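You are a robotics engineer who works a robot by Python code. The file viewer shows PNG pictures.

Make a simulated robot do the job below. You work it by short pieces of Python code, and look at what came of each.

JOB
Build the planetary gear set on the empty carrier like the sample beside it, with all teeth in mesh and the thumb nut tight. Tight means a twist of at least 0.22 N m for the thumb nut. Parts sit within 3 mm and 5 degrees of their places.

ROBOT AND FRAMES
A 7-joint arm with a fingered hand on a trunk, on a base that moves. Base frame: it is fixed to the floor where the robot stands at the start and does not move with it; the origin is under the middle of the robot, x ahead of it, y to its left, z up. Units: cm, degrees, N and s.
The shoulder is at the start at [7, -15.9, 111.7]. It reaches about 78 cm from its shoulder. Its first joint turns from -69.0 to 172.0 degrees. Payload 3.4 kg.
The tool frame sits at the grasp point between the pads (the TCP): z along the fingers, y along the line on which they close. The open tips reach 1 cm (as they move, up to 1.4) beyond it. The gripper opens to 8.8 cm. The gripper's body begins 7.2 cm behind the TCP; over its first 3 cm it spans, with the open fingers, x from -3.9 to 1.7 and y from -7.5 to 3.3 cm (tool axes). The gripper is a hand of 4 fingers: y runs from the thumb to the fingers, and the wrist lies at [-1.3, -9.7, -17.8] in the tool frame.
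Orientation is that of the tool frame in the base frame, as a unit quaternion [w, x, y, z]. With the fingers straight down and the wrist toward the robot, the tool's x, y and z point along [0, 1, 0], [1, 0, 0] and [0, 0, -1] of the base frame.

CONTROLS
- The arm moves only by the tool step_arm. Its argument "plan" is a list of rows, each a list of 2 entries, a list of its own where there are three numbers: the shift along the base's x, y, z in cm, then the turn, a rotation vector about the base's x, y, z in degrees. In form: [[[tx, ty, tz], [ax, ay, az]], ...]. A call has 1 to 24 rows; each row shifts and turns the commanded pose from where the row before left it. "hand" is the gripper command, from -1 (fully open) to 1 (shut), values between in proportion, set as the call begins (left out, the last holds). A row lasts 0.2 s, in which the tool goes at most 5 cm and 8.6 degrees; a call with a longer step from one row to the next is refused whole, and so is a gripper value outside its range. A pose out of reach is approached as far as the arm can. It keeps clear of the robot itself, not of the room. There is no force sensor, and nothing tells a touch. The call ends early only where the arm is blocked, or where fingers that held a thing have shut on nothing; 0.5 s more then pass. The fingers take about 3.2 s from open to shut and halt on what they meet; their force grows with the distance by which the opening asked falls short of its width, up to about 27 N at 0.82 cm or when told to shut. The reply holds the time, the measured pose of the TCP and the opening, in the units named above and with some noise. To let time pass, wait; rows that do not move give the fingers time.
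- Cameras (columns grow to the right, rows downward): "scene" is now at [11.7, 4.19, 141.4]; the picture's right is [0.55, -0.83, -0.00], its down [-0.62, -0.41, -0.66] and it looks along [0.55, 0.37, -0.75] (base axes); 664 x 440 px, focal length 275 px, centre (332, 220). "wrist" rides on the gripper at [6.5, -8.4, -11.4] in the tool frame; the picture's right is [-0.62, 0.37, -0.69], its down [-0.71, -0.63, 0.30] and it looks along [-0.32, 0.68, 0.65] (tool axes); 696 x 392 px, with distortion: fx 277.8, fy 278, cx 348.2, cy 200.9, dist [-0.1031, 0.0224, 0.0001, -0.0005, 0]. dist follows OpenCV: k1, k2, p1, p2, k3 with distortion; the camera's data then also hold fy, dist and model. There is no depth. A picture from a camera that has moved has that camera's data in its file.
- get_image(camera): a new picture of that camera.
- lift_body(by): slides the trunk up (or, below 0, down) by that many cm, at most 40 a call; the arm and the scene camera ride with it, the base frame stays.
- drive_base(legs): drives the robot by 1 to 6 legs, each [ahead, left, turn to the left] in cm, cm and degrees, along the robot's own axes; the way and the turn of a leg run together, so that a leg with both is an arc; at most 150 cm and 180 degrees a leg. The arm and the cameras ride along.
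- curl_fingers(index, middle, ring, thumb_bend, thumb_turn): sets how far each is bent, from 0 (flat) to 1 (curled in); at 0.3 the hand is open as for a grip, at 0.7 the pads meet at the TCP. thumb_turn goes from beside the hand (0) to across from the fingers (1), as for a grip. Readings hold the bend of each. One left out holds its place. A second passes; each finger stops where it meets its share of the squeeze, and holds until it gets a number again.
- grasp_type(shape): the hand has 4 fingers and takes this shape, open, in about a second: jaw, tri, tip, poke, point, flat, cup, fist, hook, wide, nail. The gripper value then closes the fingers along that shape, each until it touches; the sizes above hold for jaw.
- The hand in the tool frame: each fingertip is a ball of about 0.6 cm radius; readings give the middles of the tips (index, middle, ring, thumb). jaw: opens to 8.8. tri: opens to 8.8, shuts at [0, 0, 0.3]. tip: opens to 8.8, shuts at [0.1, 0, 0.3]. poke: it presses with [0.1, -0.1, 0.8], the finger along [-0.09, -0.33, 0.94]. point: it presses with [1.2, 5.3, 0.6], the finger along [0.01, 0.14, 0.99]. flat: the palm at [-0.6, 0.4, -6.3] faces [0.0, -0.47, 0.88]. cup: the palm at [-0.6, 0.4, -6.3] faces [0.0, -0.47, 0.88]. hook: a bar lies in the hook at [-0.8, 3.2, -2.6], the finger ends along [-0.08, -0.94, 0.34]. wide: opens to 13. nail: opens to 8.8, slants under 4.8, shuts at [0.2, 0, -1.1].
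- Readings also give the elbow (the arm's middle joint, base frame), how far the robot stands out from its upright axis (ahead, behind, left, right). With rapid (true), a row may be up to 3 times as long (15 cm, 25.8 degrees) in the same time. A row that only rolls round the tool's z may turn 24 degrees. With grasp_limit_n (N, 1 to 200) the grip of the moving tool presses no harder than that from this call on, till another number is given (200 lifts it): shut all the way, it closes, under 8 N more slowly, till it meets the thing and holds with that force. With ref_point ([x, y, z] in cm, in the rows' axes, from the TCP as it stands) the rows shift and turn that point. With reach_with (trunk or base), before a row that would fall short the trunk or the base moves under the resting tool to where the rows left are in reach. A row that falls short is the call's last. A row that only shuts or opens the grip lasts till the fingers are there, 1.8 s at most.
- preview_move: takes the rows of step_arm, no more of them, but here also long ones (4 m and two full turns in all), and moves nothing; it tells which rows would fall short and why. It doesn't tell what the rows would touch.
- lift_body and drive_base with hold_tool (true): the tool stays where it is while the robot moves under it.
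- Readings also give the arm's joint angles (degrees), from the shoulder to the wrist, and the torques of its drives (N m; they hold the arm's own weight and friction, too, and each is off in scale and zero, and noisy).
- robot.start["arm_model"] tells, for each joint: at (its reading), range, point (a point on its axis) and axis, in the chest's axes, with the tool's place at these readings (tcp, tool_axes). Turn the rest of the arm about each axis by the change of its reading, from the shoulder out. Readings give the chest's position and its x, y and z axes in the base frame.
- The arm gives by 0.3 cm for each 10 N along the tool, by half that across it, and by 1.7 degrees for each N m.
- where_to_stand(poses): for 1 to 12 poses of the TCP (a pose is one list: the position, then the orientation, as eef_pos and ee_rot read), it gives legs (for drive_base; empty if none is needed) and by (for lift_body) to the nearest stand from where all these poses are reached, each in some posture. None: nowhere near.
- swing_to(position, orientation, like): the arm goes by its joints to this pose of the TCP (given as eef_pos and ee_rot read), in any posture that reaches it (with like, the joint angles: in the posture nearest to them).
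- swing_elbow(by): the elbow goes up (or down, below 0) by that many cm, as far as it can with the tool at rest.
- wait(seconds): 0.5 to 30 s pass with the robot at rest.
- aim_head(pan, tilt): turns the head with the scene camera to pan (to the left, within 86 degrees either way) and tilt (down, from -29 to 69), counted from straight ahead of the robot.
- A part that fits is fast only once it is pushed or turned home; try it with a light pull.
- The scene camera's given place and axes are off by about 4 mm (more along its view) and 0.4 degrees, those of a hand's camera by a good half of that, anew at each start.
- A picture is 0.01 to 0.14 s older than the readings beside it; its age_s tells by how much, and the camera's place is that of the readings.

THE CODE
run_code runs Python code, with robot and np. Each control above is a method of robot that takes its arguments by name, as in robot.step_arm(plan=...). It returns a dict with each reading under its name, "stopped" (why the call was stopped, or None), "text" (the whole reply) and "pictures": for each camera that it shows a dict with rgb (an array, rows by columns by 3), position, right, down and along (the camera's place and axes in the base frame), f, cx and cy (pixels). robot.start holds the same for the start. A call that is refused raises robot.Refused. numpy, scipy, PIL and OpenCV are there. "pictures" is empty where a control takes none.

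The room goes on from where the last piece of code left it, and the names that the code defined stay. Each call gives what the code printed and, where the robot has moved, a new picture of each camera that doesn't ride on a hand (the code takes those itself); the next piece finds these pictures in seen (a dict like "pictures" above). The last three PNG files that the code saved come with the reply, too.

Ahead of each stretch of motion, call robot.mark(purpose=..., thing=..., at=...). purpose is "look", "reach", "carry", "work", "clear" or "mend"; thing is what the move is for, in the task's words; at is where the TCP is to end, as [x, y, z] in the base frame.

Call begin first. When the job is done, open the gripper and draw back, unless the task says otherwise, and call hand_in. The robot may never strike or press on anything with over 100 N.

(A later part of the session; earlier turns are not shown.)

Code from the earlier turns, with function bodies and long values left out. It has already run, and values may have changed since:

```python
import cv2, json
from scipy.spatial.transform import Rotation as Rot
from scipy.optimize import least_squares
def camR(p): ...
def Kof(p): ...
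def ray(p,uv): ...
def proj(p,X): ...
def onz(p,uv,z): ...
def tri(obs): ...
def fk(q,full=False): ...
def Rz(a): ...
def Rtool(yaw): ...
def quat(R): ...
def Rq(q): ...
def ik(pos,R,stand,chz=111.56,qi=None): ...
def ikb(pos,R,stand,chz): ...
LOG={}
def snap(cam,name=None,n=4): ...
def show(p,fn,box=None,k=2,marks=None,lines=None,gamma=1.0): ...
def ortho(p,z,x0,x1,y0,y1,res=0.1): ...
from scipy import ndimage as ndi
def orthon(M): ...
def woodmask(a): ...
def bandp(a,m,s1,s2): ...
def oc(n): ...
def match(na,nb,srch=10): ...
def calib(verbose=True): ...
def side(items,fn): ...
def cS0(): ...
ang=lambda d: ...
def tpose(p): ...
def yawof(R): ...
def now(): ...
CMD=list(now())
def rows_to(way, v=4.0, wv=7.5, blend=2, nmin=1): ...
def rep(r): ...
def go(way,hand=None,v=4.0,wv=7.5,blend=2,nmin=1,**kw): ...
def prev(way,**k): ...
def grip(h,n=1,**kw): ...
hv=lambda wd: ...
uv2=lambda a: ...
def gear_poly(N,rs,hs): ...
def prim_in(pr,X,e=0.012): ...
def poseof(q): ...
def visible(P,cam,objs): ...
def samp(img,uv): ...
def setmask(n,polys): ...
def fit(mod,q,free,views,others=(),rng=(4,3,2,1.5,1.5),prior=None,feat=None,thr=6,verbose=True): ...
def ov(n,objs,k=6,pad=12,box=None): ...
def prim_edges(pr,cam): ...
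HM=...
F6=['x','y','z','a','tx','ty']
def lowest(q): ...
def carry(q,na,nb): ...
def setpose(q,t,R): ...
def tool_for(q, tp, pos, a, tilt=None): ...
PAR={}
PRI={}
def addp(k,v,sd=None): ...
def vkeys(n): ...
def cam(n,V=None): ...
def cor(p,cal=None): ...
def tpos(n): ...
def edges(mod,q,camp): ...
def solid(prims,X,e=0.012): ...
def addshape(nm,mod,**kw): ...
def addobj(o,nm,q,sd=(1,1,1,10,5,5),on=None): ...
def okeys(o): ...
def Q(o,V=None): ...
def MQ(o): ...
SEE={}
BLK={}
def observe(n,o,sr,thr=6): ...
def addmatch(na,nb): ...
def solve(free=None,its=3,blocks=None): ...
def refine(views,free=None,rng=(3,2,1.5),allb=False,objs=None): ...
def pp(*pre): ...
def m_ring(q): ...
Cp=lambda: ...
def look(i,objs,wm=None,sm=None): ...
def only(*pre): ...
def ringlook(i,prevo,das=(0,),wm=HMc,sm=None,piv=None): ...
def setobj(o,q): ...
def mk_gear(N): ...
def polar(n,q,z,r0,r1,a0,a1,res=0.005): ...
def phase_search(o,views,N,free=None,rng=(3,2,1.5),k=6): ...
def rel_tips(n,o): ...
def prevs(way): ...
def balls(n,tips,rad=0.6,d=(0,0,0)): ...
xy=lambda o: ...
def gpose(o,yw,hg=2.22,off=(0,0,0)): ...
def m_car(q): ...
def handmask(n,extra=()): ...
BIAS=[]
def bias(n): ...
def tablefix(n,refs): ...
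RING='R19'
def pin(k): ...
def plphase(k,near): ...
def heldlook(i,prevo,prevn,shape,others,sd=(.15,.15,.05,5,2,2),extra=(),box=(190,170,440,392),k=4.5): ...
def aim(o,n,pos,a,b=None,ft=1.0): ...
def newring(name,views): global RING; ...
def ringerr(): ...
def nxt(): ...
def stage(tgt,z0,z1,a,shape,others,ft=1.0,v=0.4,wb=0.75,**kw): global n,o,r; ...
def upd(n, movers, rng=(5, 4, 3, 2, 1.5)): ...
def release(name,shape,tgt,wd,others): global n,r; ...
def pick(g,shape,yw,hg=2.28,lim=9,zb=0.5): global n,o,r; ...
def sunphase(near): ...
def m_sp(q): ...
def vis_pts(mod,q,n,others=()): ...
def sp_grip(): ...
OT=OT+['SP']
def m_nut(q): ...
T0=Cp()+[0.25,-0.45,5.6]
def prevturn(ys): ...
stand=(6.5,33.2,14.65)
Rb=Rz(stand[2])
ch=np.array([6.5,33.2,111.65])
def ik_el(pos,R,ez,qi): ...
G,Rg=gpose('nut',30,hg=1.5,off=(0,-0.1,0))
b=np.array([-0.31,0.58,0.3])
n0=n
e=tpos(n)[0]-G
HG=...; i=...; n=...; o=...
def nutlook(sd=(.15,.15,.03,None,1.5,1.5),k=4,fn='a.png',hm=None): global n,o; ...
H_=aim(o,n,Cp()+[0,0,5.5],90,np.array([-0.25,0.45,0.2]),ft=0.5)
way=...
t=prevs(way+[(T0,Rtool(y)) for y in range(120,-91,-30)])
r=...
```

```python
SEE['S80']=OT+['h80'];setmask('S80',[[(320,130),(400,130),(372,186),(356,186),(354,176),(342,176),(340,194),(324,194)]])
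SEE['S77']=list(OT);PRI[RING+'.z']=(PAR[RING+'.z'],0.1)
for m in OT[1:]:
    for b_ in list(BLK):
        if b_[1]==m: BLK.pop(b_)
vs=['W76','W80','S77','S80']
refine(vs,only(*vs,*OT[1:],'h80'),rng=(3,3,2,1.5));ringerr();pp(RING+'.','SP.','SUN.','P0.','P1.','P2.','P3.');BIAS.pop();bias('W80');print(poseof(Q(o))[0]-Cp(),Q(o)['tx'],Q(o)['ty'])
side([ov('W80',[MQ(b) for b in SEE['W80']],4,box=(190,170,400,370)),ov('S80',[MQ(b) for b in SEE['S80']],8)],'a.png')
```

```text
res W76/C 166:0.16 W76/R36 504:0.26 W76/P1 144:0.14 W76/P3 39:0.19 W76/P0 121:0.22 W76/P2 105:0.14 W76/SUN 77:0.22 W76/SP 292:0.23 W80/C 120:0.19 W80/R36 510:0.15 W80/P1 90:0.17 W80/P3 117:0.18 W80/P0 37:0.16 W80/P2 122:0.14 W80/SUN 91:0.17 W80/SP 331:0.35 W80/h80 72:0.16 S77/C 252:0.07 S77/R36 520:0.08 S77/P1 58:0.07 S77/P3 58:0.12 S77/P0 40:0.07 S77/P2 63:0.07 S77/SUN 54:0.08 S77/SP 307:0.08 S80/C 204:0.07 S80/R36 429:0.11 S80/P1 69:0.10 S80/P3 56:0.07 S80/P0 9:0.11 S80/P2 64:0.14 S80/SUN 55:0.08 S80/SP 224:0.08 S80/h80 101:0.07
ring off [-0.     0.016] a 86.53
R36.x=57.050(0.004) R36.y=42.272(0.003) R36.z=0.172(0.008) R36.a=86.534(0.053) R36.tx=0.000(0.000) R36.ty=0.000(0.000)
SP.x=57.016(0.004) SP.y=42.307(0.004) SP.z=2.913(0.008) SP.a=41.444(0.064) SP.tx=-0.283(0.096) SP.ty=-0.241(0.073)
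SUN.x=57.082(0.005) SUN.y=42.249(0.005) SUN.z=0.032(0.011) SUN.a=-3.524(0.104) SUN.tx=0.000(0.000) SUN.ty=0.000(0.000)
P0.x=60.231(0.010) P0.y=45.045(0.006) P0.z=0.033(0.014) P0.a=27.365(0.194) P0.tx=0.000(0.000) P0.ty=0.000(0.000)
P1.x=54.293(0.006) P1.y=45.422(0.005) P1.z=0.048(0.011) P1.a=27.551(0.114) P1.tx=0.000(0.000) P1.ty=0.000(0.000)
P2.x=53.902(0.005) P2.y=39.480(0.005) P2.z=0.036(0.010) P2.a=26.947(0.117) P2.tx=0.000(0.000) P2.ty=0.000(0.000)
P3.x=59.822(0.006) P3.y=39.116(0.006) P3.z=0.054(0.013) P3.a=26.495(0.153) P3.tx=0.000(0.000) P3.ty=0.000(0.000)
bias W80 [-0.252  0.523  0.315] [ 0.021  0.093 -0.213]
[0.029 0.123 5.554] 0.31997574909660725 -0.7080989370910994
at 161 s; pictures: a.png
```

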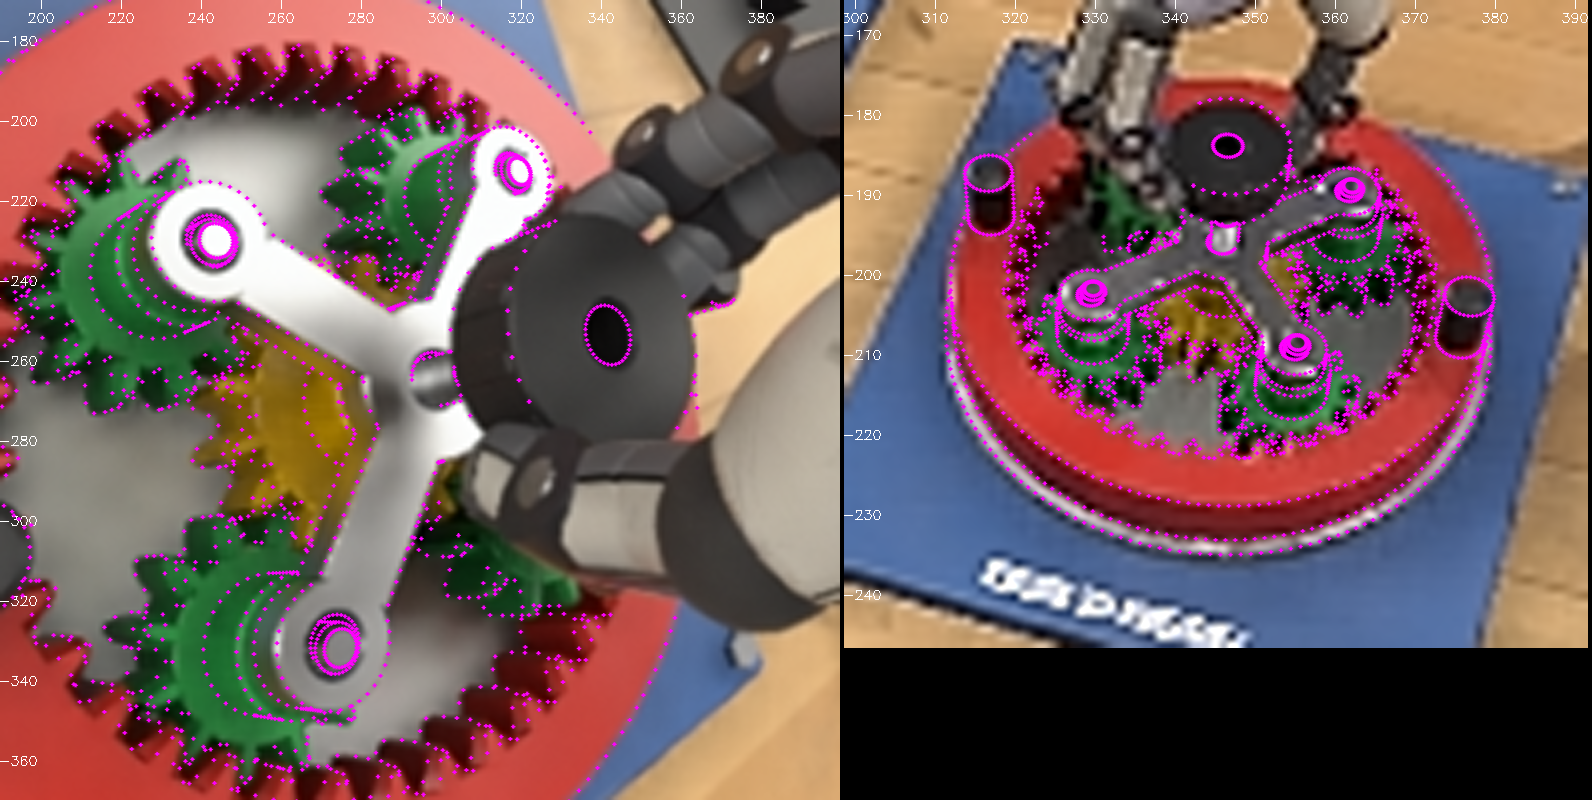

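```python
def nutgo(z,fx=0.8,v=0.25):
    global r
    e=poseof(Q(o))[0]-Cp()
    r=go([(CMD[0]-fx*e*[1,1,0]+[0,0,z-e[2]],Rtool(120))],v=v,blend=1);nutlook(sd=(.15,.15,.06,None,1.5,1.5))
    return poseof(Q(o))[0]-Cp()
e=nutgo(5.02)
if np.hypot(*e[:2])<0.12:
    e=nutgo(4.55,fx=0.6,v=0.2)
```

```text
t 162.5 stop None tcp [57.093 42.399 94.583] yaw 119.81 err [-0.282  0.522  0.185] rot err [-0.283  0.235 -0.186] eef [57.1, 42.34, 94.62] w 2.62
  tips [[0.72, 1.94, 0.26], [-0.74, 1.85, 0.31], [-2.09, -0.33, -5.54], [0.01, -2.14, 0.26]] q [112.4, 29.9, 55.0, 76.5, -26.4, -64.1, -82.7] tau [12.47, -0.73, 3.18, -1.24, 0.35, 0.14, 0.1]
res W81/C 126:0.23 W81/R36 523:0.17 W81/P1 98:0.19 W81/P3 126:0.22 W81/P0 25:0.21 W81/P2 129:0.19 W81/SUN 91:0.21 W81/SP 317:0.37
res W81/C 109:0.15 W81/R36 512:0.14 W81/P1 95:0.14 W81/P3 120:0.22 W81/P0 23:0.20 W81/P2 123:0.17 W81/SUN 87:0.18 W81/SP 300:0.36 W81/h81 72:0.12
slip [ 0.    -0.02   0.014  0.    -0.241 -0.125]
bias W81 [-0.28   0.52   0.261] [-0.233  0.229 -0.228]
>> nut [-0.019  0.003  4.978] tilt 0.1 -1.0 elbow [43.1, 14.26, 119.78]
t 163.5 stop None tcp [57.042 42.241 94.208] yaw 119.80 err [-0.345  0.366  0.238] rot err [-0.37   0.204 -0.2  ] eef [57.07, 42.34, 94.3] w 2.62
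  tips [[0.72, 1.94, 0.26], [-0.74, 1.85, 0.31], [-2.09, -0.33, -5.54], [0.01, -2.14, 0.26]] q [112.0, 29.9, 54.8, 76.6, -26.5, -63.7, -82.9] tau [12.35, -1.34, 2.93, -1.48, 0.39, 0.09, 0.1]
res W82/C 126:0.22 W82/R36 526:0.20 W82/P1 91:0.16 W82/P3 135:0.22 W82/P0 19:0.24 W82/P2 130:0.15 W82/SUN 96:0.18 W82/SP 297:0.32
res W82/C 115:0.21 W82/R36 514:0.22 W82/P1 90:0.17 W82/P3 129:0.20 W82/P0 19:0.24 W82/P2 124:0.13 W82/SUN 91:0.18 W82/SP 282:0.27 W82/h82 74:0.14
slip [ 0.018 -0.026  0.025  0.    -0.206 -0.803]
bias W82 [-0.323  0.501  0.329] [-0.283  0.205 -0.233]
>> nut [-0.031 -0.047  4.644] tilt -0.1 -1.8 elbow [43.74, 14.1, 119.82]
at 163 s; pictures: scene, a.png
```

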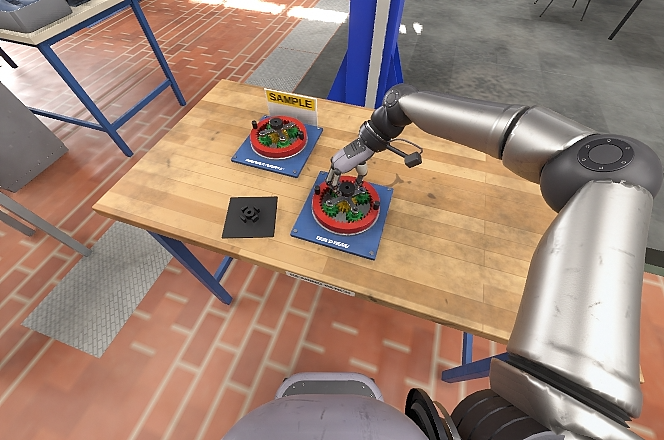

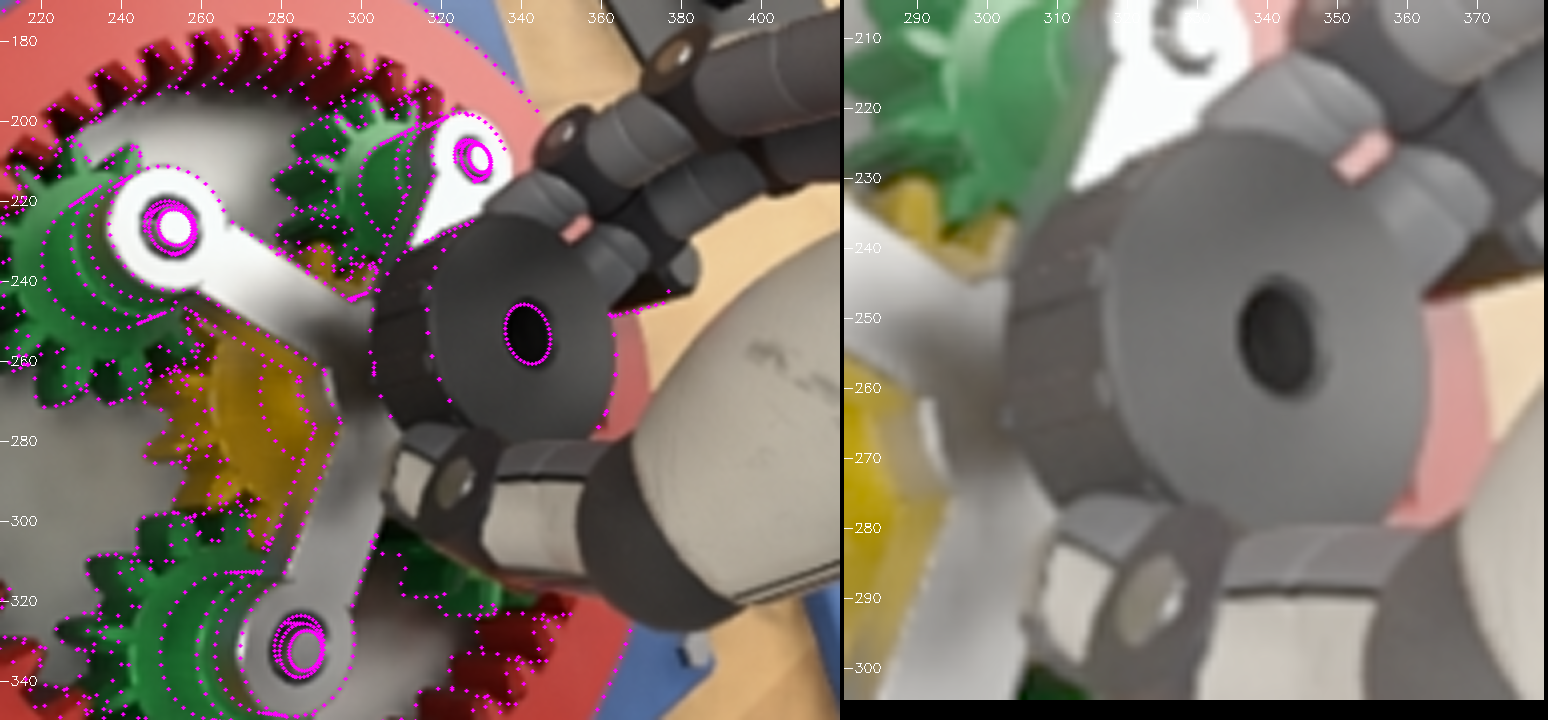

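```python
def holepx(n):
    g=cv2.GaussianBlur(LOG[n]['rgb'].mean(2),(0,0),0.8)[236:272,326:360];g=cv2.resize(g,None,fx=6,fy=6,interpolation=cv2.INTER_CUBIC)
    m=g<g.min()+0.55*(np.median(g)-g.min());lab,_=ndi.label(m);cy,cx=ndi.center_of_mass(lab==lab[np.unravel_index(g.argmin(),g.shape)])
    return np.array([(cx+.5)/6-.5+326,(cy+.5)/6-.5+236])
print([holepx(f'W{i}') for i in(79,80,81,82)])
REF=['h79','W79']
def nutlook(sd=(.15,.15,.06,None,.7,.7),k=4,fn='a.png',hm=None):
    global o,n
    po,pn=REF;i=nxt();o=f'h{i}';n=f'W{i}';look(i,OT+[o],hm or HG);SEE[f'S{i}']=[]
    import io,contextlib
    with contextlib.redirect_stdout(io.StringIO()):
        addobj(o,'nut',carry(Q(po),tpos(pn),tpos(n)),sd);refine([n],only(n),rng=(6,4,3,2),objs=OT)
    q=carry(Q(po),tpos(pn),tpos(n));addobj(o,'nut',q,sd)
    refine([n],only(n,o),rng=(4,3,2,1.5,1.5));print('slip',np.array([Q(o)[k_]-q[k_] for k_ in F6]),'hole px',holepx(n));bias(n)
    print('>> nut',poseof(Q(o))[0]-Cp(),'tilt %.1f %.1f'%(Q(o)['tx'],Q(o)['ty']),'elbow',r['elbow'])
    side([ov(n,[MQ(b) for b in SEE[n]],k,box=(210,170,420,350)),(LOG[n],(280,205,380,305),7,dict(gamma=0.55))],fn)
h0=holepx('W82')
for z in(4.3,4.0):
    e=nutgo(z,fx=0.5,v=0.2)
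    if np.linalg.norm(holepx(n)-h0)>0.9 or e[2]>z+0.2: break
```

```text
[array([341.287, 253.406]), array([341.545, 252.949]), array([341.524, 252.96 ]), array([341.516, 252.938])]
t 164.5 stop None tcp [57.075 42.368 93.883] yaw 119.78 err [-0.326  0.469  0.258] rot err [-0.285  0.204 -0.221] eef [57.15, 42.41, 93.84] w 2.6
  tips [[0.73, 1.86, 0.38], [-0.74, 1.85, 0.31], [-2.09, -0.33, -5.54], [0.01, -2.14, 0.26]] q [111.5, 29.8, 54.8, 76.3, -26.5, -63.5, -83.4] tau [13.05, -0.14, 3.22, -2.07, 0.21, -0.1, 0.11]
res W83/C 120:0.17 W83/R36 517:0.24 W83/P1 88:0.21 W83/P3 124:0.23 W83/P0 12:0.19 W83/P2 135:0.16 W83/SUN 90:0.20 W83/SP 281:0.25 W83/h83 74:0.14
slip [-0.01  -0.05   0.034  0.    -0.291 -0.343] hole px [341.557 252.833]
bias W83 [-0.251  0.491  0.23 ] [-0.249  0.239 -0.211]
>> nut [ 0.001 -0.078  4.256] tilt -0.1 -0.7 elbow [43.49, 14.41, 119.46]
t 165.2 stop None tcp [57.313 42.282 93.723] yaw 119.62 err [-0.088  0.345  0.354] rot err [-0.343  0.165 -0.384] eef [57.15, 42.43, 93.8] w 2.6
  tips [[0.68, 1.96, 0.28], [-0.74, 1.85, 0.31], [-2.09, -0.33, -5.54], [0.01, -2.14, 0.26]] q [111.4, 29.8, 54.8, 76.2, -26.5, -63.4, -83.4] tau [11.82, -1.73, 2.55, -1.84, 0.16, 0.01, 0.06]
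res W84/C 122:0.15 W84/R36 521:0.19 W84/P1 88:0.18 W84/P3 121:0.20 W84/P0 12:0.17 W84/P2 132:0.13 W84/SUN 93:0.17 W84/SP 281:0.27 W84/h84 79:0.14
slip [-0.024 -0.052  0.06   0.    -0.191  0.094] hole px [341.805 253.003]
bias W84 [-0.255  0.45   0.464] [-0.155  0.228 -0.271]
>> nut [-0.018 -0.078  4.259] tilt 0.1 -0.2 elbow [43.39, 14.35, 119.53]
at 165 s; pictures: scene, a.png
```

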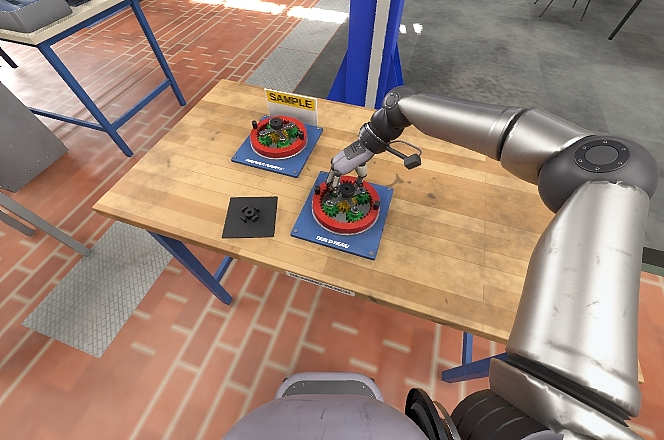

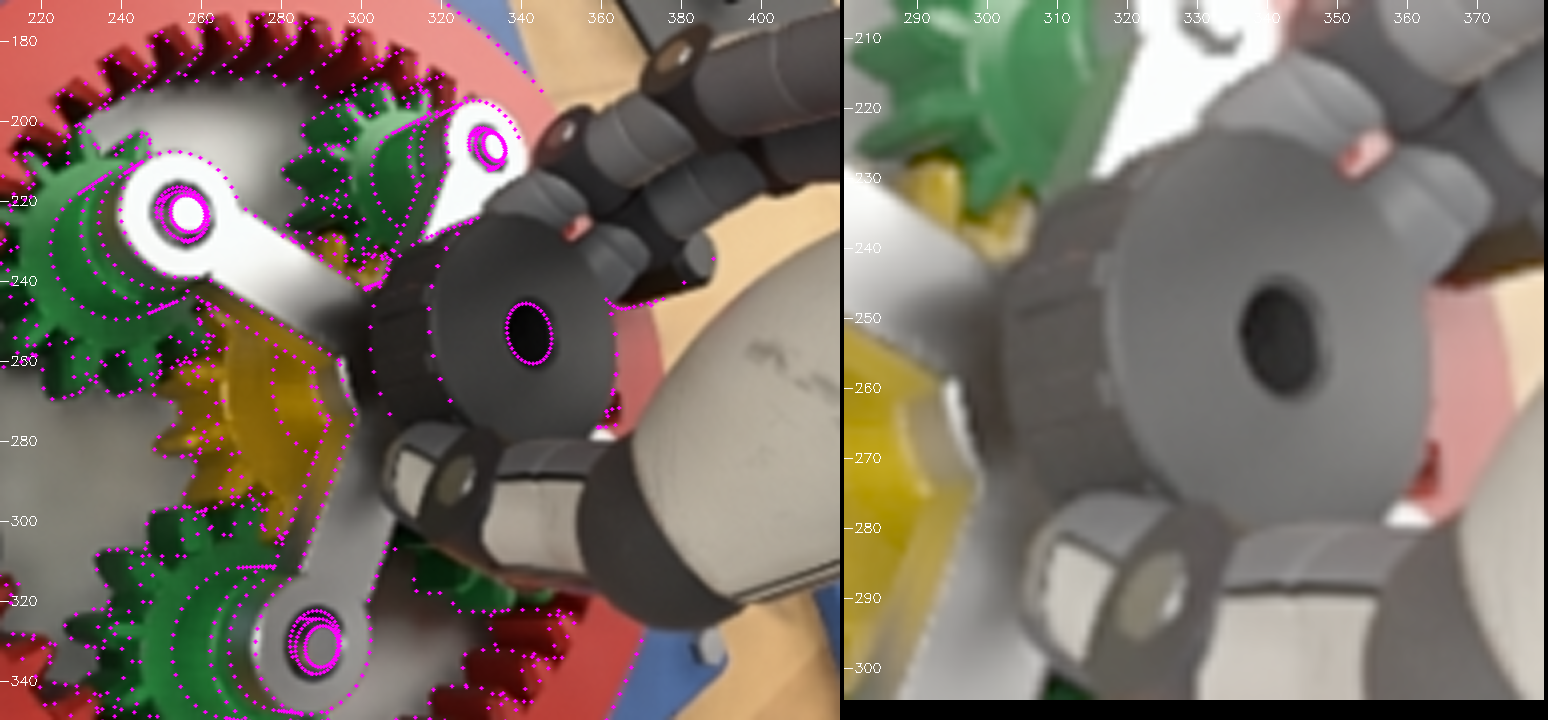

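```python
P,R=tpos('W79');OFF=R.T@(xy('h79')+[0,0,P[2]]-P);print(OFF)
NB=np.array([-0.25,0.46,0.0])
def npose(y,z): return (xy('C')-Rtool(y)@(OFF*[1,1,0])-NB+[0,0,z],Rtool(y))
print(npose(120,CMD[0][2])[0]-CMD[0])
YAW=[120.0]
def turn(y1,z1,step=12,hand=None,lead=0,**kw):
    global r
    y0=YAW[0];z0=CMD[0][2];m=int(np.ceil(abs(y1-y0)/step))+1
    w_=np.ones(m);w_[0]=w_[-1]=0.5;f=np.cumsum(w_)/w_.sum()
    plan=[[[0,0,0],[0,0,0]]]*lead;p_,y_=CMD[0],y0
    for u in f:
        y=y0+u*(y1-y0);P=npose(y,z0+u*(z1-z0))[0];plan.append([(P-p_).round(4).tolist(),[0,0,round(float(y-y_),4)]]);p_,y_=P,y
    if hand is not None: kw['hand']=float(hand)
    r=robot.step_arm(plan=plan,**kw);CMD[0]=p_;CMD[1]=Rtool(y1);YAW[0]=y1;rep(r)
    if r['stopped'] or 'short' in r['text']: print(r['text']);return False
    return True
robot.mark(purpose='work',thing='thumb nut',at=(CMD[0]-[0,0,0.4]).tolist())
if turn(15,CMD[0][2]+0.03,step=10): nutlook()
```

```text
[ 0.158 -0.095  0.001]
[-0.011  0.02   0.   ]
t 169.3 stop None tcp [57.181 42.274 93.56 ] yaw 14.97 err [-0.252  0.606  0.161] rot err [ 0.228  0.202 -0.032] eef [57.2, 42.19, 93.71] w 2.76
  tips [[0.79, 2.0, 0.25], [-0.83, 1.83, 0.33], [-2.09, -0.33, -5.54], [0.01, -2.14, 0.26]] q [145.9, 1.6, 20.5, 113.0, 82.0, 19.6, -76.3] tau [8.9, -0.11, -0.13, -1.9, 0.11, 0.04, 0.13]
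res W85/C 168:0.19 W85/R36 568:0.25 W85/P1 142:0.19 W85/P0 107:0.16 W85/P2 133:0.17 W85/SUN 96:0.17 W85/SP 324:0.25 W85/h85 77:0.10
slip [ 0.036 -0.003  0.06   0.     0.025  0.076] hole px [342.59  252.733]
bias W85 [-0.287  0.46   0.281] [0.2   0.096 0.05 ]
>> nut [ 0.003 -0.005  4.107] tilt -0.4 -0.1 elbow [34.09, 24.37, 133.28]
at 169 s; pictures: scene, a.png
```

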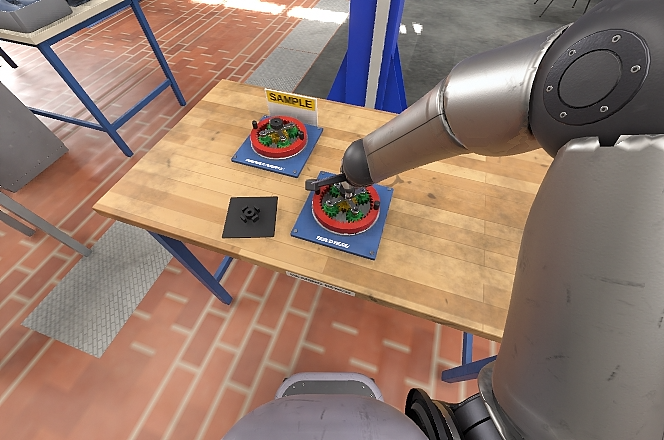

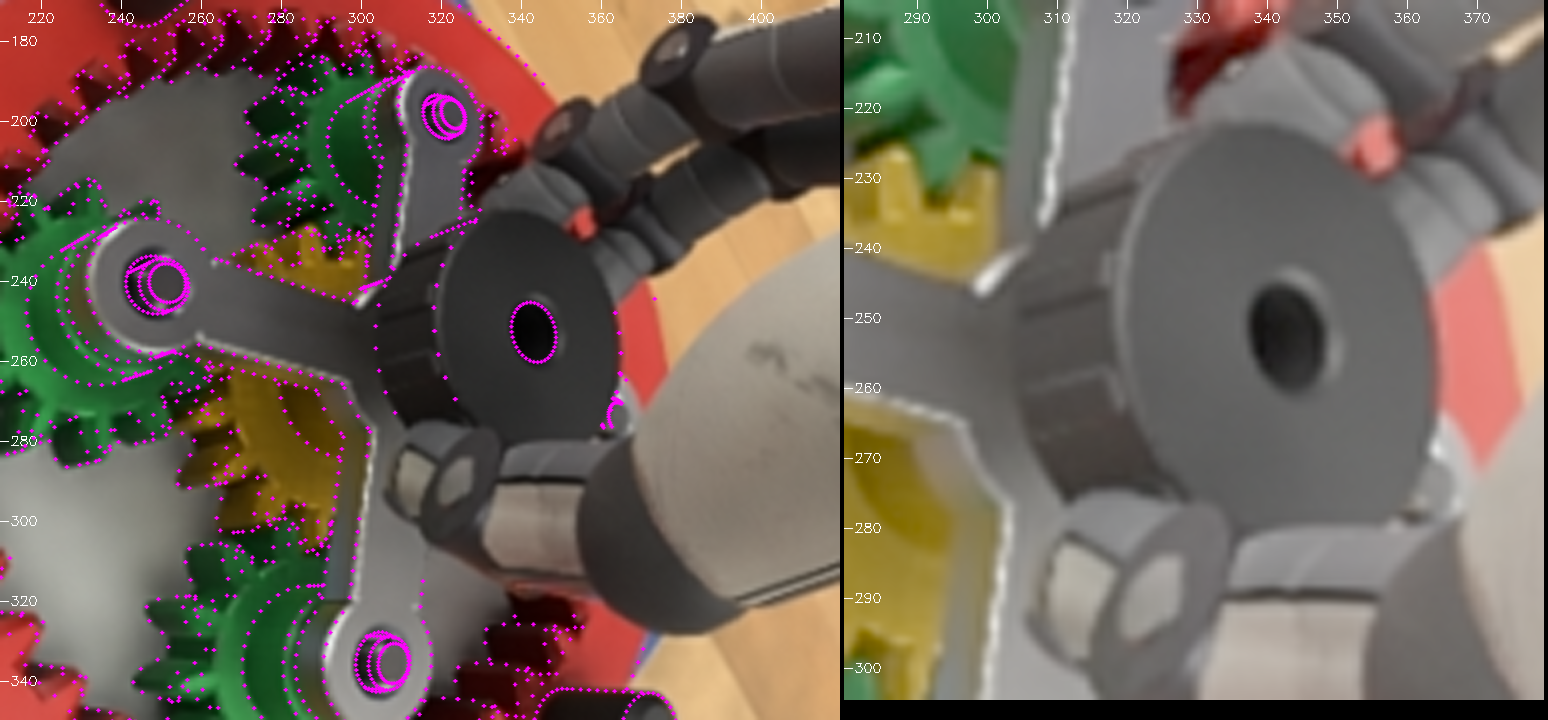

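```python
def prevturn(ys):
    way=[];y=YAW[0]
    for yt in ys:
        m=int(np.ceil(abs(yt-y)/25));way+=[npose(v,CMD[0][2]) for v in np.linspace(y,yt,m+1)[1:]];y=yt
    return prevs(way)
for ys in([-60],[-75],[-90],[-75,120]): print(ys,prevturn(ys))
if prevturn([-75]).startswith('every') and turn(-75,CMD[0][2]-0.1,step=10): nutlook()
```

```text
[-60] every row is in reach
[-75] every row is in reach
[-90] every row is in reach
[-75, 120] every row is in reach
t 171.7 stop None tcp [56.916 42.29  93.49 ] yaw -75.52 err [-0.256  0.626  0.191] rot err [ 0.232 -0.151 -0.517] eef [57.04, 42.35, 93.72] w 2.79
  tips [[0.79, 2.0, 0.25], [-0.83, 1.83, 0.33], [-2.09, -0.33, -5.54], [0.01, -2.14, 0.26]] q [128.5, -10.3, 29.3, 77.9, 130.9, 80.3, -39.1] tau [9.7, 1.1, -0.02, -2.71, 0.35, 0.17, 0.1]
res W86/C 136:0.33 W86/R36 503:0.22 W86/P1 129:0.18 W86/P3 100:0.18 W86/P0 137:0.17 W86/SUN 103:0.18 W86/SP 302:0.30 W86/h86 68:0.14
slip [ 0.061 -0.066  0.069  0.    -0.344 -0.11 ] hole px [342.849 251.156]
bias W86 [-0.321  0.516  0.329] [-0.079 -0.022 -0.385]
>> nut [-0.017 -0.018  4.062] tilt -0.7 0.5 elbow [37.28, 31.53, 126.72]
at 172 s; pictures: scene, a.png
```

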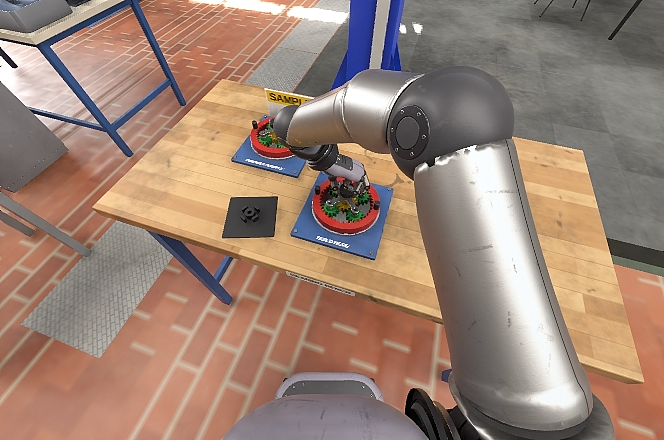

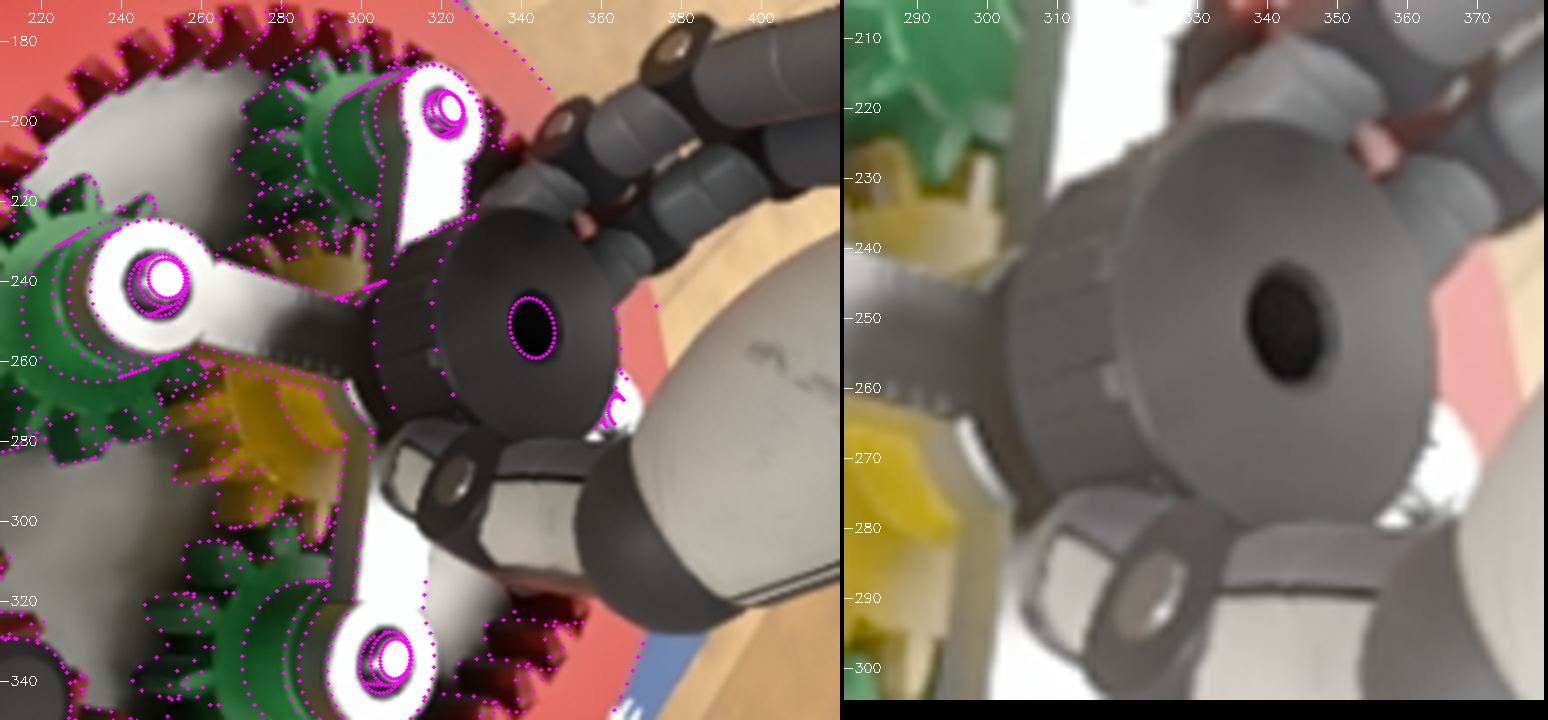

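```python
print(prevturn([120,-105]))
r=grip(hv(4.7))
ZN=Q(o)['z']
if turn(120,ZN+1.72-0.24,step=15):
    nutlook(hm=HM)
```

```text
every row is in reach
t 172.9 stop None tcp [56.854 42.227 93.398] yaw -75.22 err [-0.319  0.563  0.099] rot err [ 0.173 -0.037 -0.221] eef [56.84, 42.2, 93.39] w 4.52
  tips [[0.64, 2.88, 0.29], [-0.77, 2.88, 0.26], [-2.05, -0.6, -4.81], [0.0, -3.04, 0.29]] q [128.4, -10.3, 29.3, 78.0, 130.8, 80.0, -39.2] tau [12.59, 2.43, -0.65, -3.2, -0.26, 0.32, 0.08]
t 176.6 stop None tcp [57.054 42.428 93.592] yaw 119.66 err [-0.336  0.471  0.127] rot err [ 0.187  0.076 -0.344] eef [57.1, 42.38, 93.56] w 4.58
  tips [[0.64, 2.88, 0.29], [-0.77, 2.88, 0.26], [-2.1, -0.49, -4.73], [0.0, -3.04, 0.29]] q [128.9, 1.7, 7.5, 76.7, 33.0, -64.6, -118.9] tau [12.45, -0.54, -0.37, -3.62, 0.25, -0.33, 0.07]
res W87/C 122:0.16 W87/R36 512:0.24 W87/P1 94:0.24 W87/P3 126:0.18 W87/P2 130:0.14 W87/SUN 89:0.17 W87/SP 277:0.28 W87/h87 95:0.25
slip [-0.014 -0.064  0.135  0.    -0.222 -0.252] hole px [342.646 253.735]
bias W87 [-0.267  0.524  0.171] [ 0.262  0.07  -0.542]
>> nut [-0.026  0.017  4.136] tilt 0.4 -0.7 elbow [40.05, 25.18, 126.79]
at 177 s; pictures: scene, a.png
```

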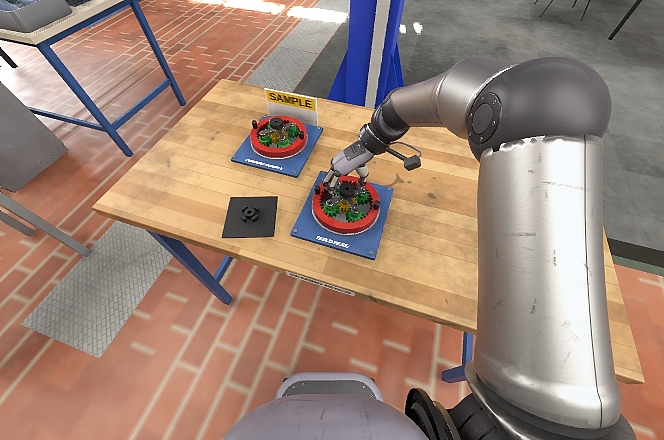

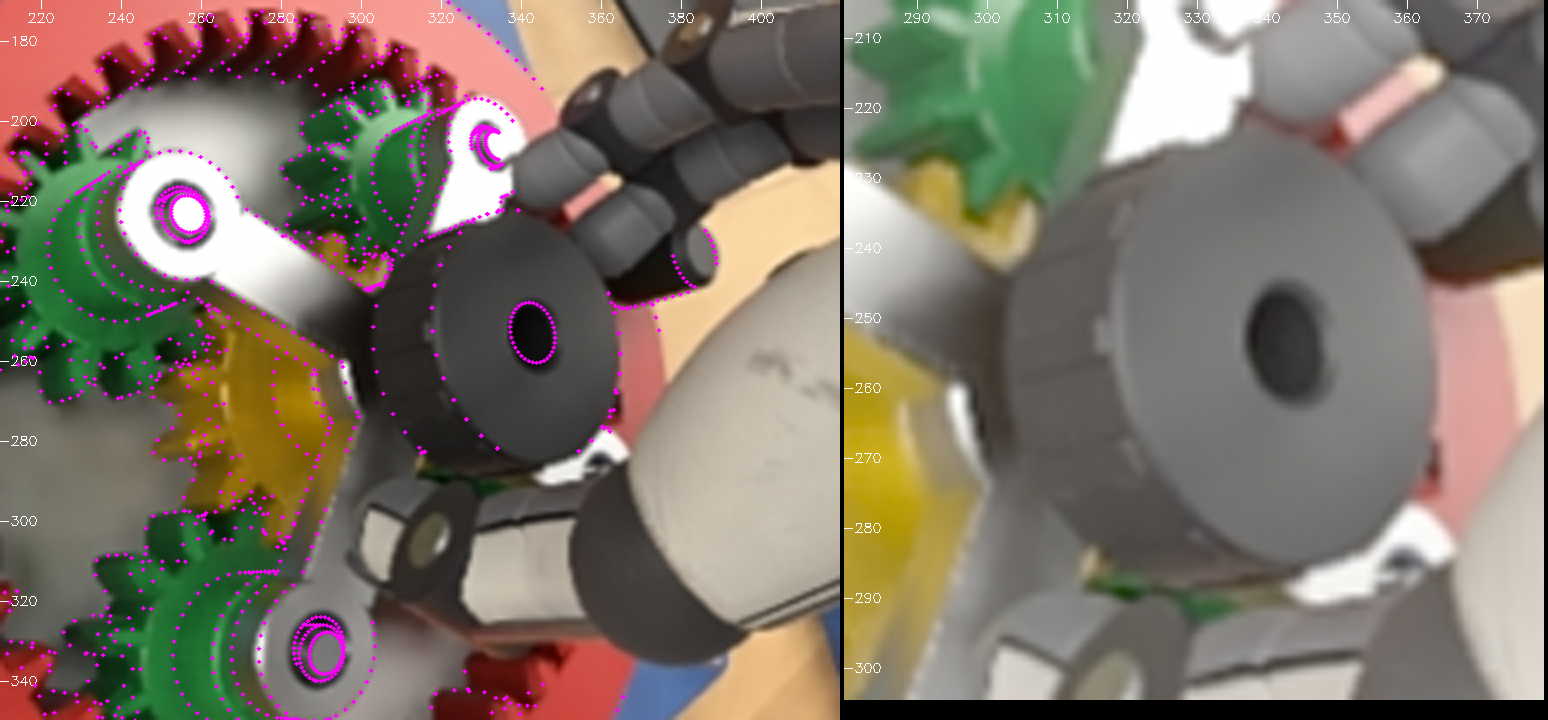

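```python
NH=[]
def nutz(hm,name=None):
    global n,o
    i=nxt();o=f'n{i}';n=f'W{i}';look(i,OT+[o],hm);SEE[f'S{i}']=[]
    import io,contextlib
    with contextlib.redirect_stdout(io.StringIO()):
        addobj(o,'nut',dict(x=PAR['C.x'],y=PAR['C.y'],z=CMD[0][2]+0.24-1.68),(.03,.03,.3,None,.5,.5));refine([n],only(n),rng=(6,4,3,2),objs=OT)
        zs=np.arange(3.4,4.5,0.01);PAR[o+'.z']=PAR['C.z']+zs[np.linalg.norm(proj(cam(n),Cp()+np.outer(zs+PAR['nut:ht'],[0,0,1]))-holepx(n)-[0.5,0],axis=1).argmin()]
        refine([n],only(n,o),rng=(3,2,1.5,1.5))
    e=poseof(Q(o))[0]-Cp();bias(n);NH.append((n,YAW[0],e[2]))
    print('>> nut',e,'tilt %.1f %.1f'%(Q(o)['tx'],Q(o)['ty']),'elbow',r['elbow']);return e[2]
def unroll(n,o):
    q=Q(o);t,R=poseof(dict(q,a=0));p=cam(n);a0=ang(p['position']-t);aa=np.radians(a0+np.arange(-75,75,0.25));zz=np.linspace(2.15,0.85,60)
    ZZ,A_=np.meshgrid(zz,aa,indexing='ij');m=proj(p,np.c_[1.7*np.cos(A_).ravel(),1.7*np.sin(A_).ravel(),ZZ.ravel()]@R.T+t).reshape(*ZZ.shape,2).astype(np.float32)
    g=np.log(cv2.remap(LOG[n]['rgb'].mean(2).astype(np.float32),m[...,0],m[...,1],cv2.INTER_CUBIC).clip(3));g-=cv2.GaussianBlur(g,(0,0),sigmaX=25,sigmaY=1)
    return np.clip(128+g*500,0,255).astype(np.uint8),a0
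ims=[]
def pic(): ims.append((LOG[n],(285,200,385,310),4,dict(gamma=0.55)));side(ims[-4:],'a.png')
r=grip(1,grasp_limit_n=9);nutz(HG);pic()
if turn(-100,CMD[0][2]-0.13,step=11): nutz(HG);pic()
```

```text
t 178.4 stop None tcp [57.106 42.498 93.563] yaw 119.60 err [-0.284  0.541  0.097] rot err [ 0.295  0.066 -0.401] eef [57.11, 42.41, 93.55] w 2.73
  tips [[0.71, 1.79, 0.26], [-0.76, 1.74, 0.25], [-2.12, -0.48, -5.11], [-0.02, -2.12, 0.28]] q [128.9, 1.7, 7.5, 76.7, 33.0, -64.5, -118.8] tau [13.25, -0.23, -0.64, -3.68, 0.38, -0.25, 0.07]
bias W88 [-0.265  0.558  0.176] [ 0.276  0.053 -0.507]
>> nut [-0.032 -0.014  4.134] tilt 0.2 0.1 elbow [40.05, 25.18, 126.79]
t 183.2 stop None tcp [56.897 42.219 93.537] yaw -100.28 err [-0.231  0.489  0.202] rot err [ 0.069  0.189 -0.278] eef [56.99, 42.25, 93.46] w 2.65
  tips [[0.87, 1.89, 0.32], [-0.62, 1.77, 0.24], [-2.1, -0.32, -5.48], [0.01, -2.12, 0.19]] q [119.4, -8.7, 32.1, 63.2, 136.8, 95.1, -24.1] tau [11.24, 1.01, 1.08, -2.72, 0.59, 0.15, 0.03]
bias W89 [-0.328  0.489  0.187] [-0.08   0.209 -0.083]
>> nut [0.021 0.013 4.024] tilt -0.4 0.2 elbow [39.86, 31.41, 123.03]
at 183 s; pictures: scene, a.png
```

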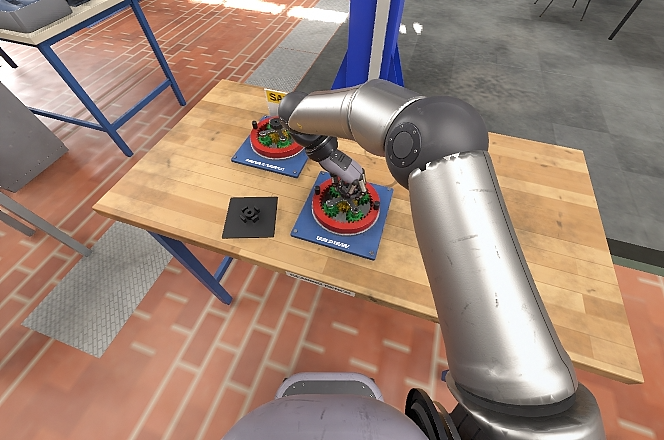

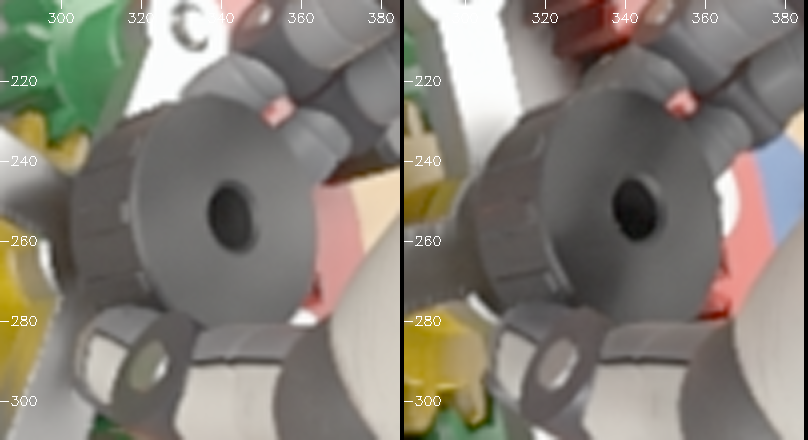

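```python
def stroke(y1=-100,lim=9):
    global r
    r=grip(hv(4.5))
    if not turn(120,PAR['C.z']+NH[-1][2]+1.70-0.19,step=16): return False
    r=grip(1,grasp_limit_n=lim);z0=nutz(HG);pic()
    if not turn(y1,CMD[0][2]-0.2*(120-y1)/360,step=12): return False
    z1=nutz(HG);pic();print('advance',z0-z1);return True
stroke()
```

```text
t 184.8 stop None tcp [56.851 42.337 93.369] yaw -100.08 err [-0.277  0.607  0.034] rot err [ 0.247  0.144 -0.076] eef [56.87, 42.33, 93.49] w 4.51
  tips [[0.65, 2.83, 0.32], [-0.73, 2.78, 0.24], [-2.13, -0.63, -4.66], [-0.05, -3.01, 0.33]] q [119.4, -8.7, 32.1, 63.3, 136.8, 94.9, -24.1] tau [13.16, 1.89, 0.0, -3.17, -0.21, 0.37, 0.14]
t 188.7 stop None tcp [57.037 42.454 93.467] yaw 119.78 err [-0.353  0.497  0.01 ] rot err [ 0.099  0.05  -0.223] eef [57.21, 42.46, 93.68] w 4.52
  tips [[0.69, 2.86, 0.29], [-0.73, 2.78, 0.24], [-2.13, -0.63, -4.66], [-0.05, -3.01, 0.33]] q [128.7, -0.2, 5.3, 76.4, 35.8, -65.7, -120.4] tau [12.11, -0.38, -0.65, -3.7, 0.23, -0.32, 0.15]
t 190.5 stop None tcp [57.051 42.455 93.439] yaw 119.68 err [-0.339  0.498 -0.018] rot err [ 0.119  0.121 -0.322] eef [57.21, 42.46, 93.64] w 2.67
  tips [[0.71, 1.79, 0.27], [-0.83, 1.81, 0.29], [-2.06, -0.65, -5.01], [-0.01, -2.23, 0.28]] q [128.6, -0.2, 5.3, 76.4, 35.8, -65.6, -120.4] tau [13.13, -0.31, -0.79, -3.64, 0.48, -0.26, 0.09]
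bias W90 [-0.25   0.542  0.092] [ 0.131  0.179 -0.291]
>> nut [-0.027 -0.019  4.082] tilt 0.5 -0.1 elbow [39.75, 25.8, 126.89]
t 195.1 stop None tcp [56.777 42.296 93.275] yaw -100.35 err [-0.352  0.566 -0.059] rot err [-0.045 -0.002 -0.346] eef [56.9, 42.24, 93.4] w 2.68
  tips [[0.71, 1.89, 0.26], [-0.83, 1.81, 0.29], [-2.1, -0.38, -5.5], [0.09, -2.11, 0.18]] q [120.0, -9.7, 30.4, 63.2, 138.5, 94.4, -24.8] tau [11.74, 1.1, 0.24, -3.04, 0.3, 0.23, 0.12]
bias W91 [-0.336  0.486  0.079] [-0.118  0.084 -0.12 ]
>> nut [-0.001  0.024  3.936] tilt -0.4 0.3 elbow [39.65, 31.98, 123.23]
advance 0.14563581439539064
at 195 s; pictures: scene, a.png
```

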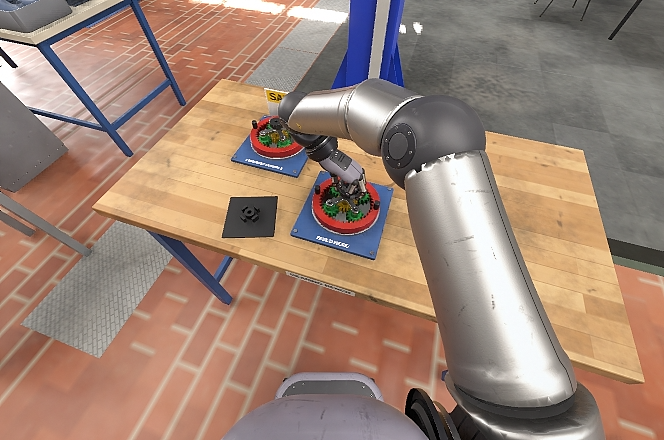

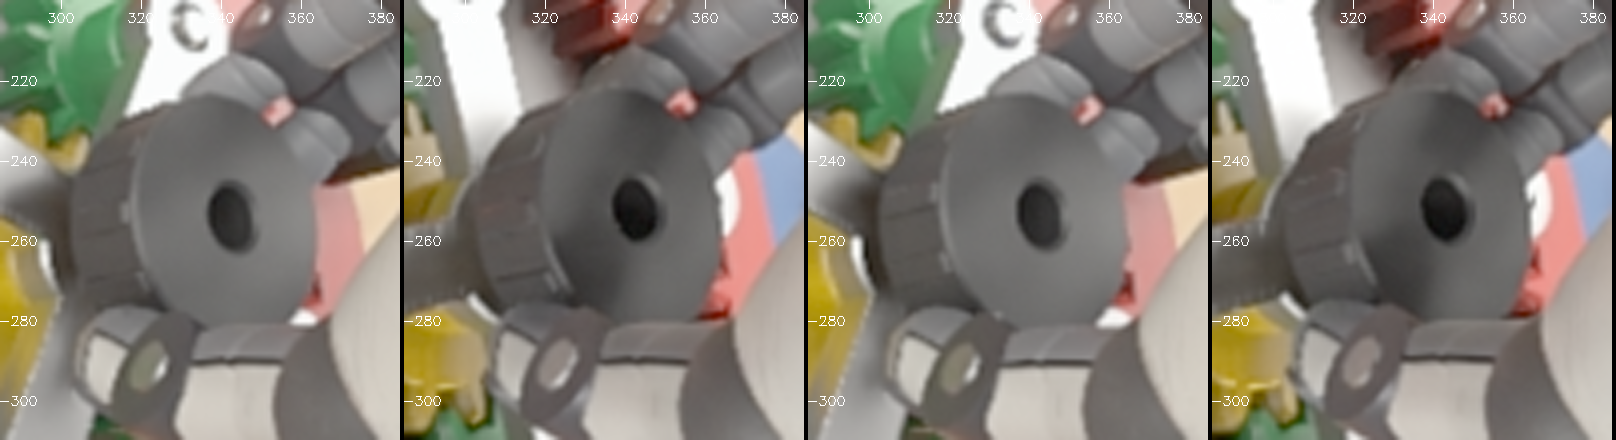

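```python
def stroke(y0=145,y1=-110,lim=9):
    global r
    r=grip(hv(4.5))
    if not turn(y0,PAR['C.z']+NH[-1][2]+1.72-0.14,step=16): return False
    r=grip(1,grasp_limit_n=lim);z0=nutz(HG);pic()
    if not turn(y1,CMD[0][2]-0.125*(y0-y1)/360-0.03,step=12): return False
    z1=nutz(HG);pic();print('advance',z0-z1);return True
t=prevturn([145,-110]);print(t)
if t.startswith('every'): stroke()
```

```text
every row is in reach
t 196.6 stop None tcp [56.921 42.351 93.297] yaw -100.28 err [-0.208  0.621 -0.038] rot err [ 0.127  0.017 -0.282] eef [56.89, 42.2, 93.44] w 4.45
  tips [[0.79, 2.79, 0.33], [-0.62, 2.77, 0.26], [-2.08, -0.54, -4.74], [-0.01, -2.91, 0.26]] q [119.9, -9.7, 30.4, 63.0, 138.4, 94.4, -24.9] tau [12.87, 2.04, -0.41, -3.36, -0.21, 0.36, 0.1]
t 200.9 stop None tcp [57.179 42.524 93.546] yaw 144.54 err [-0.135  0.544  0.107] rot err [ 0.187  0.057 -0.462] eef [57.21, 42.52, 93.61] w 4.41
  tips [[0.79, 2.79, 0.33], [-0.62, 2.77, 0.26], [-2.08, -0.54, -4.74], [-0.01, -2.91, 0.26]] q [121.1, -1.6, 8.6, 61.6, 24.1, -82.1, -131.1] tau [13.03, -0.39, -0.62, -3.76, 0.21, -0.38, 0.07]
t 202.7 stop None tcp [57.141 42.556 93.508] yaw 144.48 err [-0.173  0.576  0.069] rot err [ 0.129  0.098 -0.518] eef [57.18, 42.55, 93.57] w 2.63
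  tips [[0.72, 1.96, 0.29], [-0.66, 1.81, 0.24], [-2.08, -0.6, -5.2], [0.01, -2.16, 0.23]] q [121.1, -1.7, 8.6, 61.7, 24.2, -82.0, -131.1] tau [14.0, -0.44, -0.48, -3.62, 0.43, -0.43, 0.12]
bias W92 [-0.232  0.528  0.146] [ 0.174  0.163 -0.424]
>> nut [ 0.02  -0.017  3.979] tilt 0.4 0.0 elbow [41.14, 27.12, 123.88]
t 207.9 stop None tcp [56.781 42.251 93.407] yaw -110.24 err [-0.339  0.49   0.086] rot err [ 0.     0.107 -0.244] eef [56.89, 42.39, 93.33] w 2.57
  tips [[0.85, 1.97, 0.3], [-0.89, 1.9, 0.28], [-2.04, -0.42, -5.45], [-0.03, -2.14, 0.23]] q [116.9, -9.7, 29.9, 57.2, 142.5, 98.8, -18.9] tau [11.31, 0.71, -0.37, -2.89, 0.14, 0.27, 0.1]
bias W93 [-0.332  0.523  0.121] [-0.085  0.107  0.014]
>> nut [0.013 0.019 3.869] tilt -0.3 0.4 elbow [40.21, 31.94, 121.86]
advance 0.10964360960454655
at 208 s; pictures: scene, a.png
```

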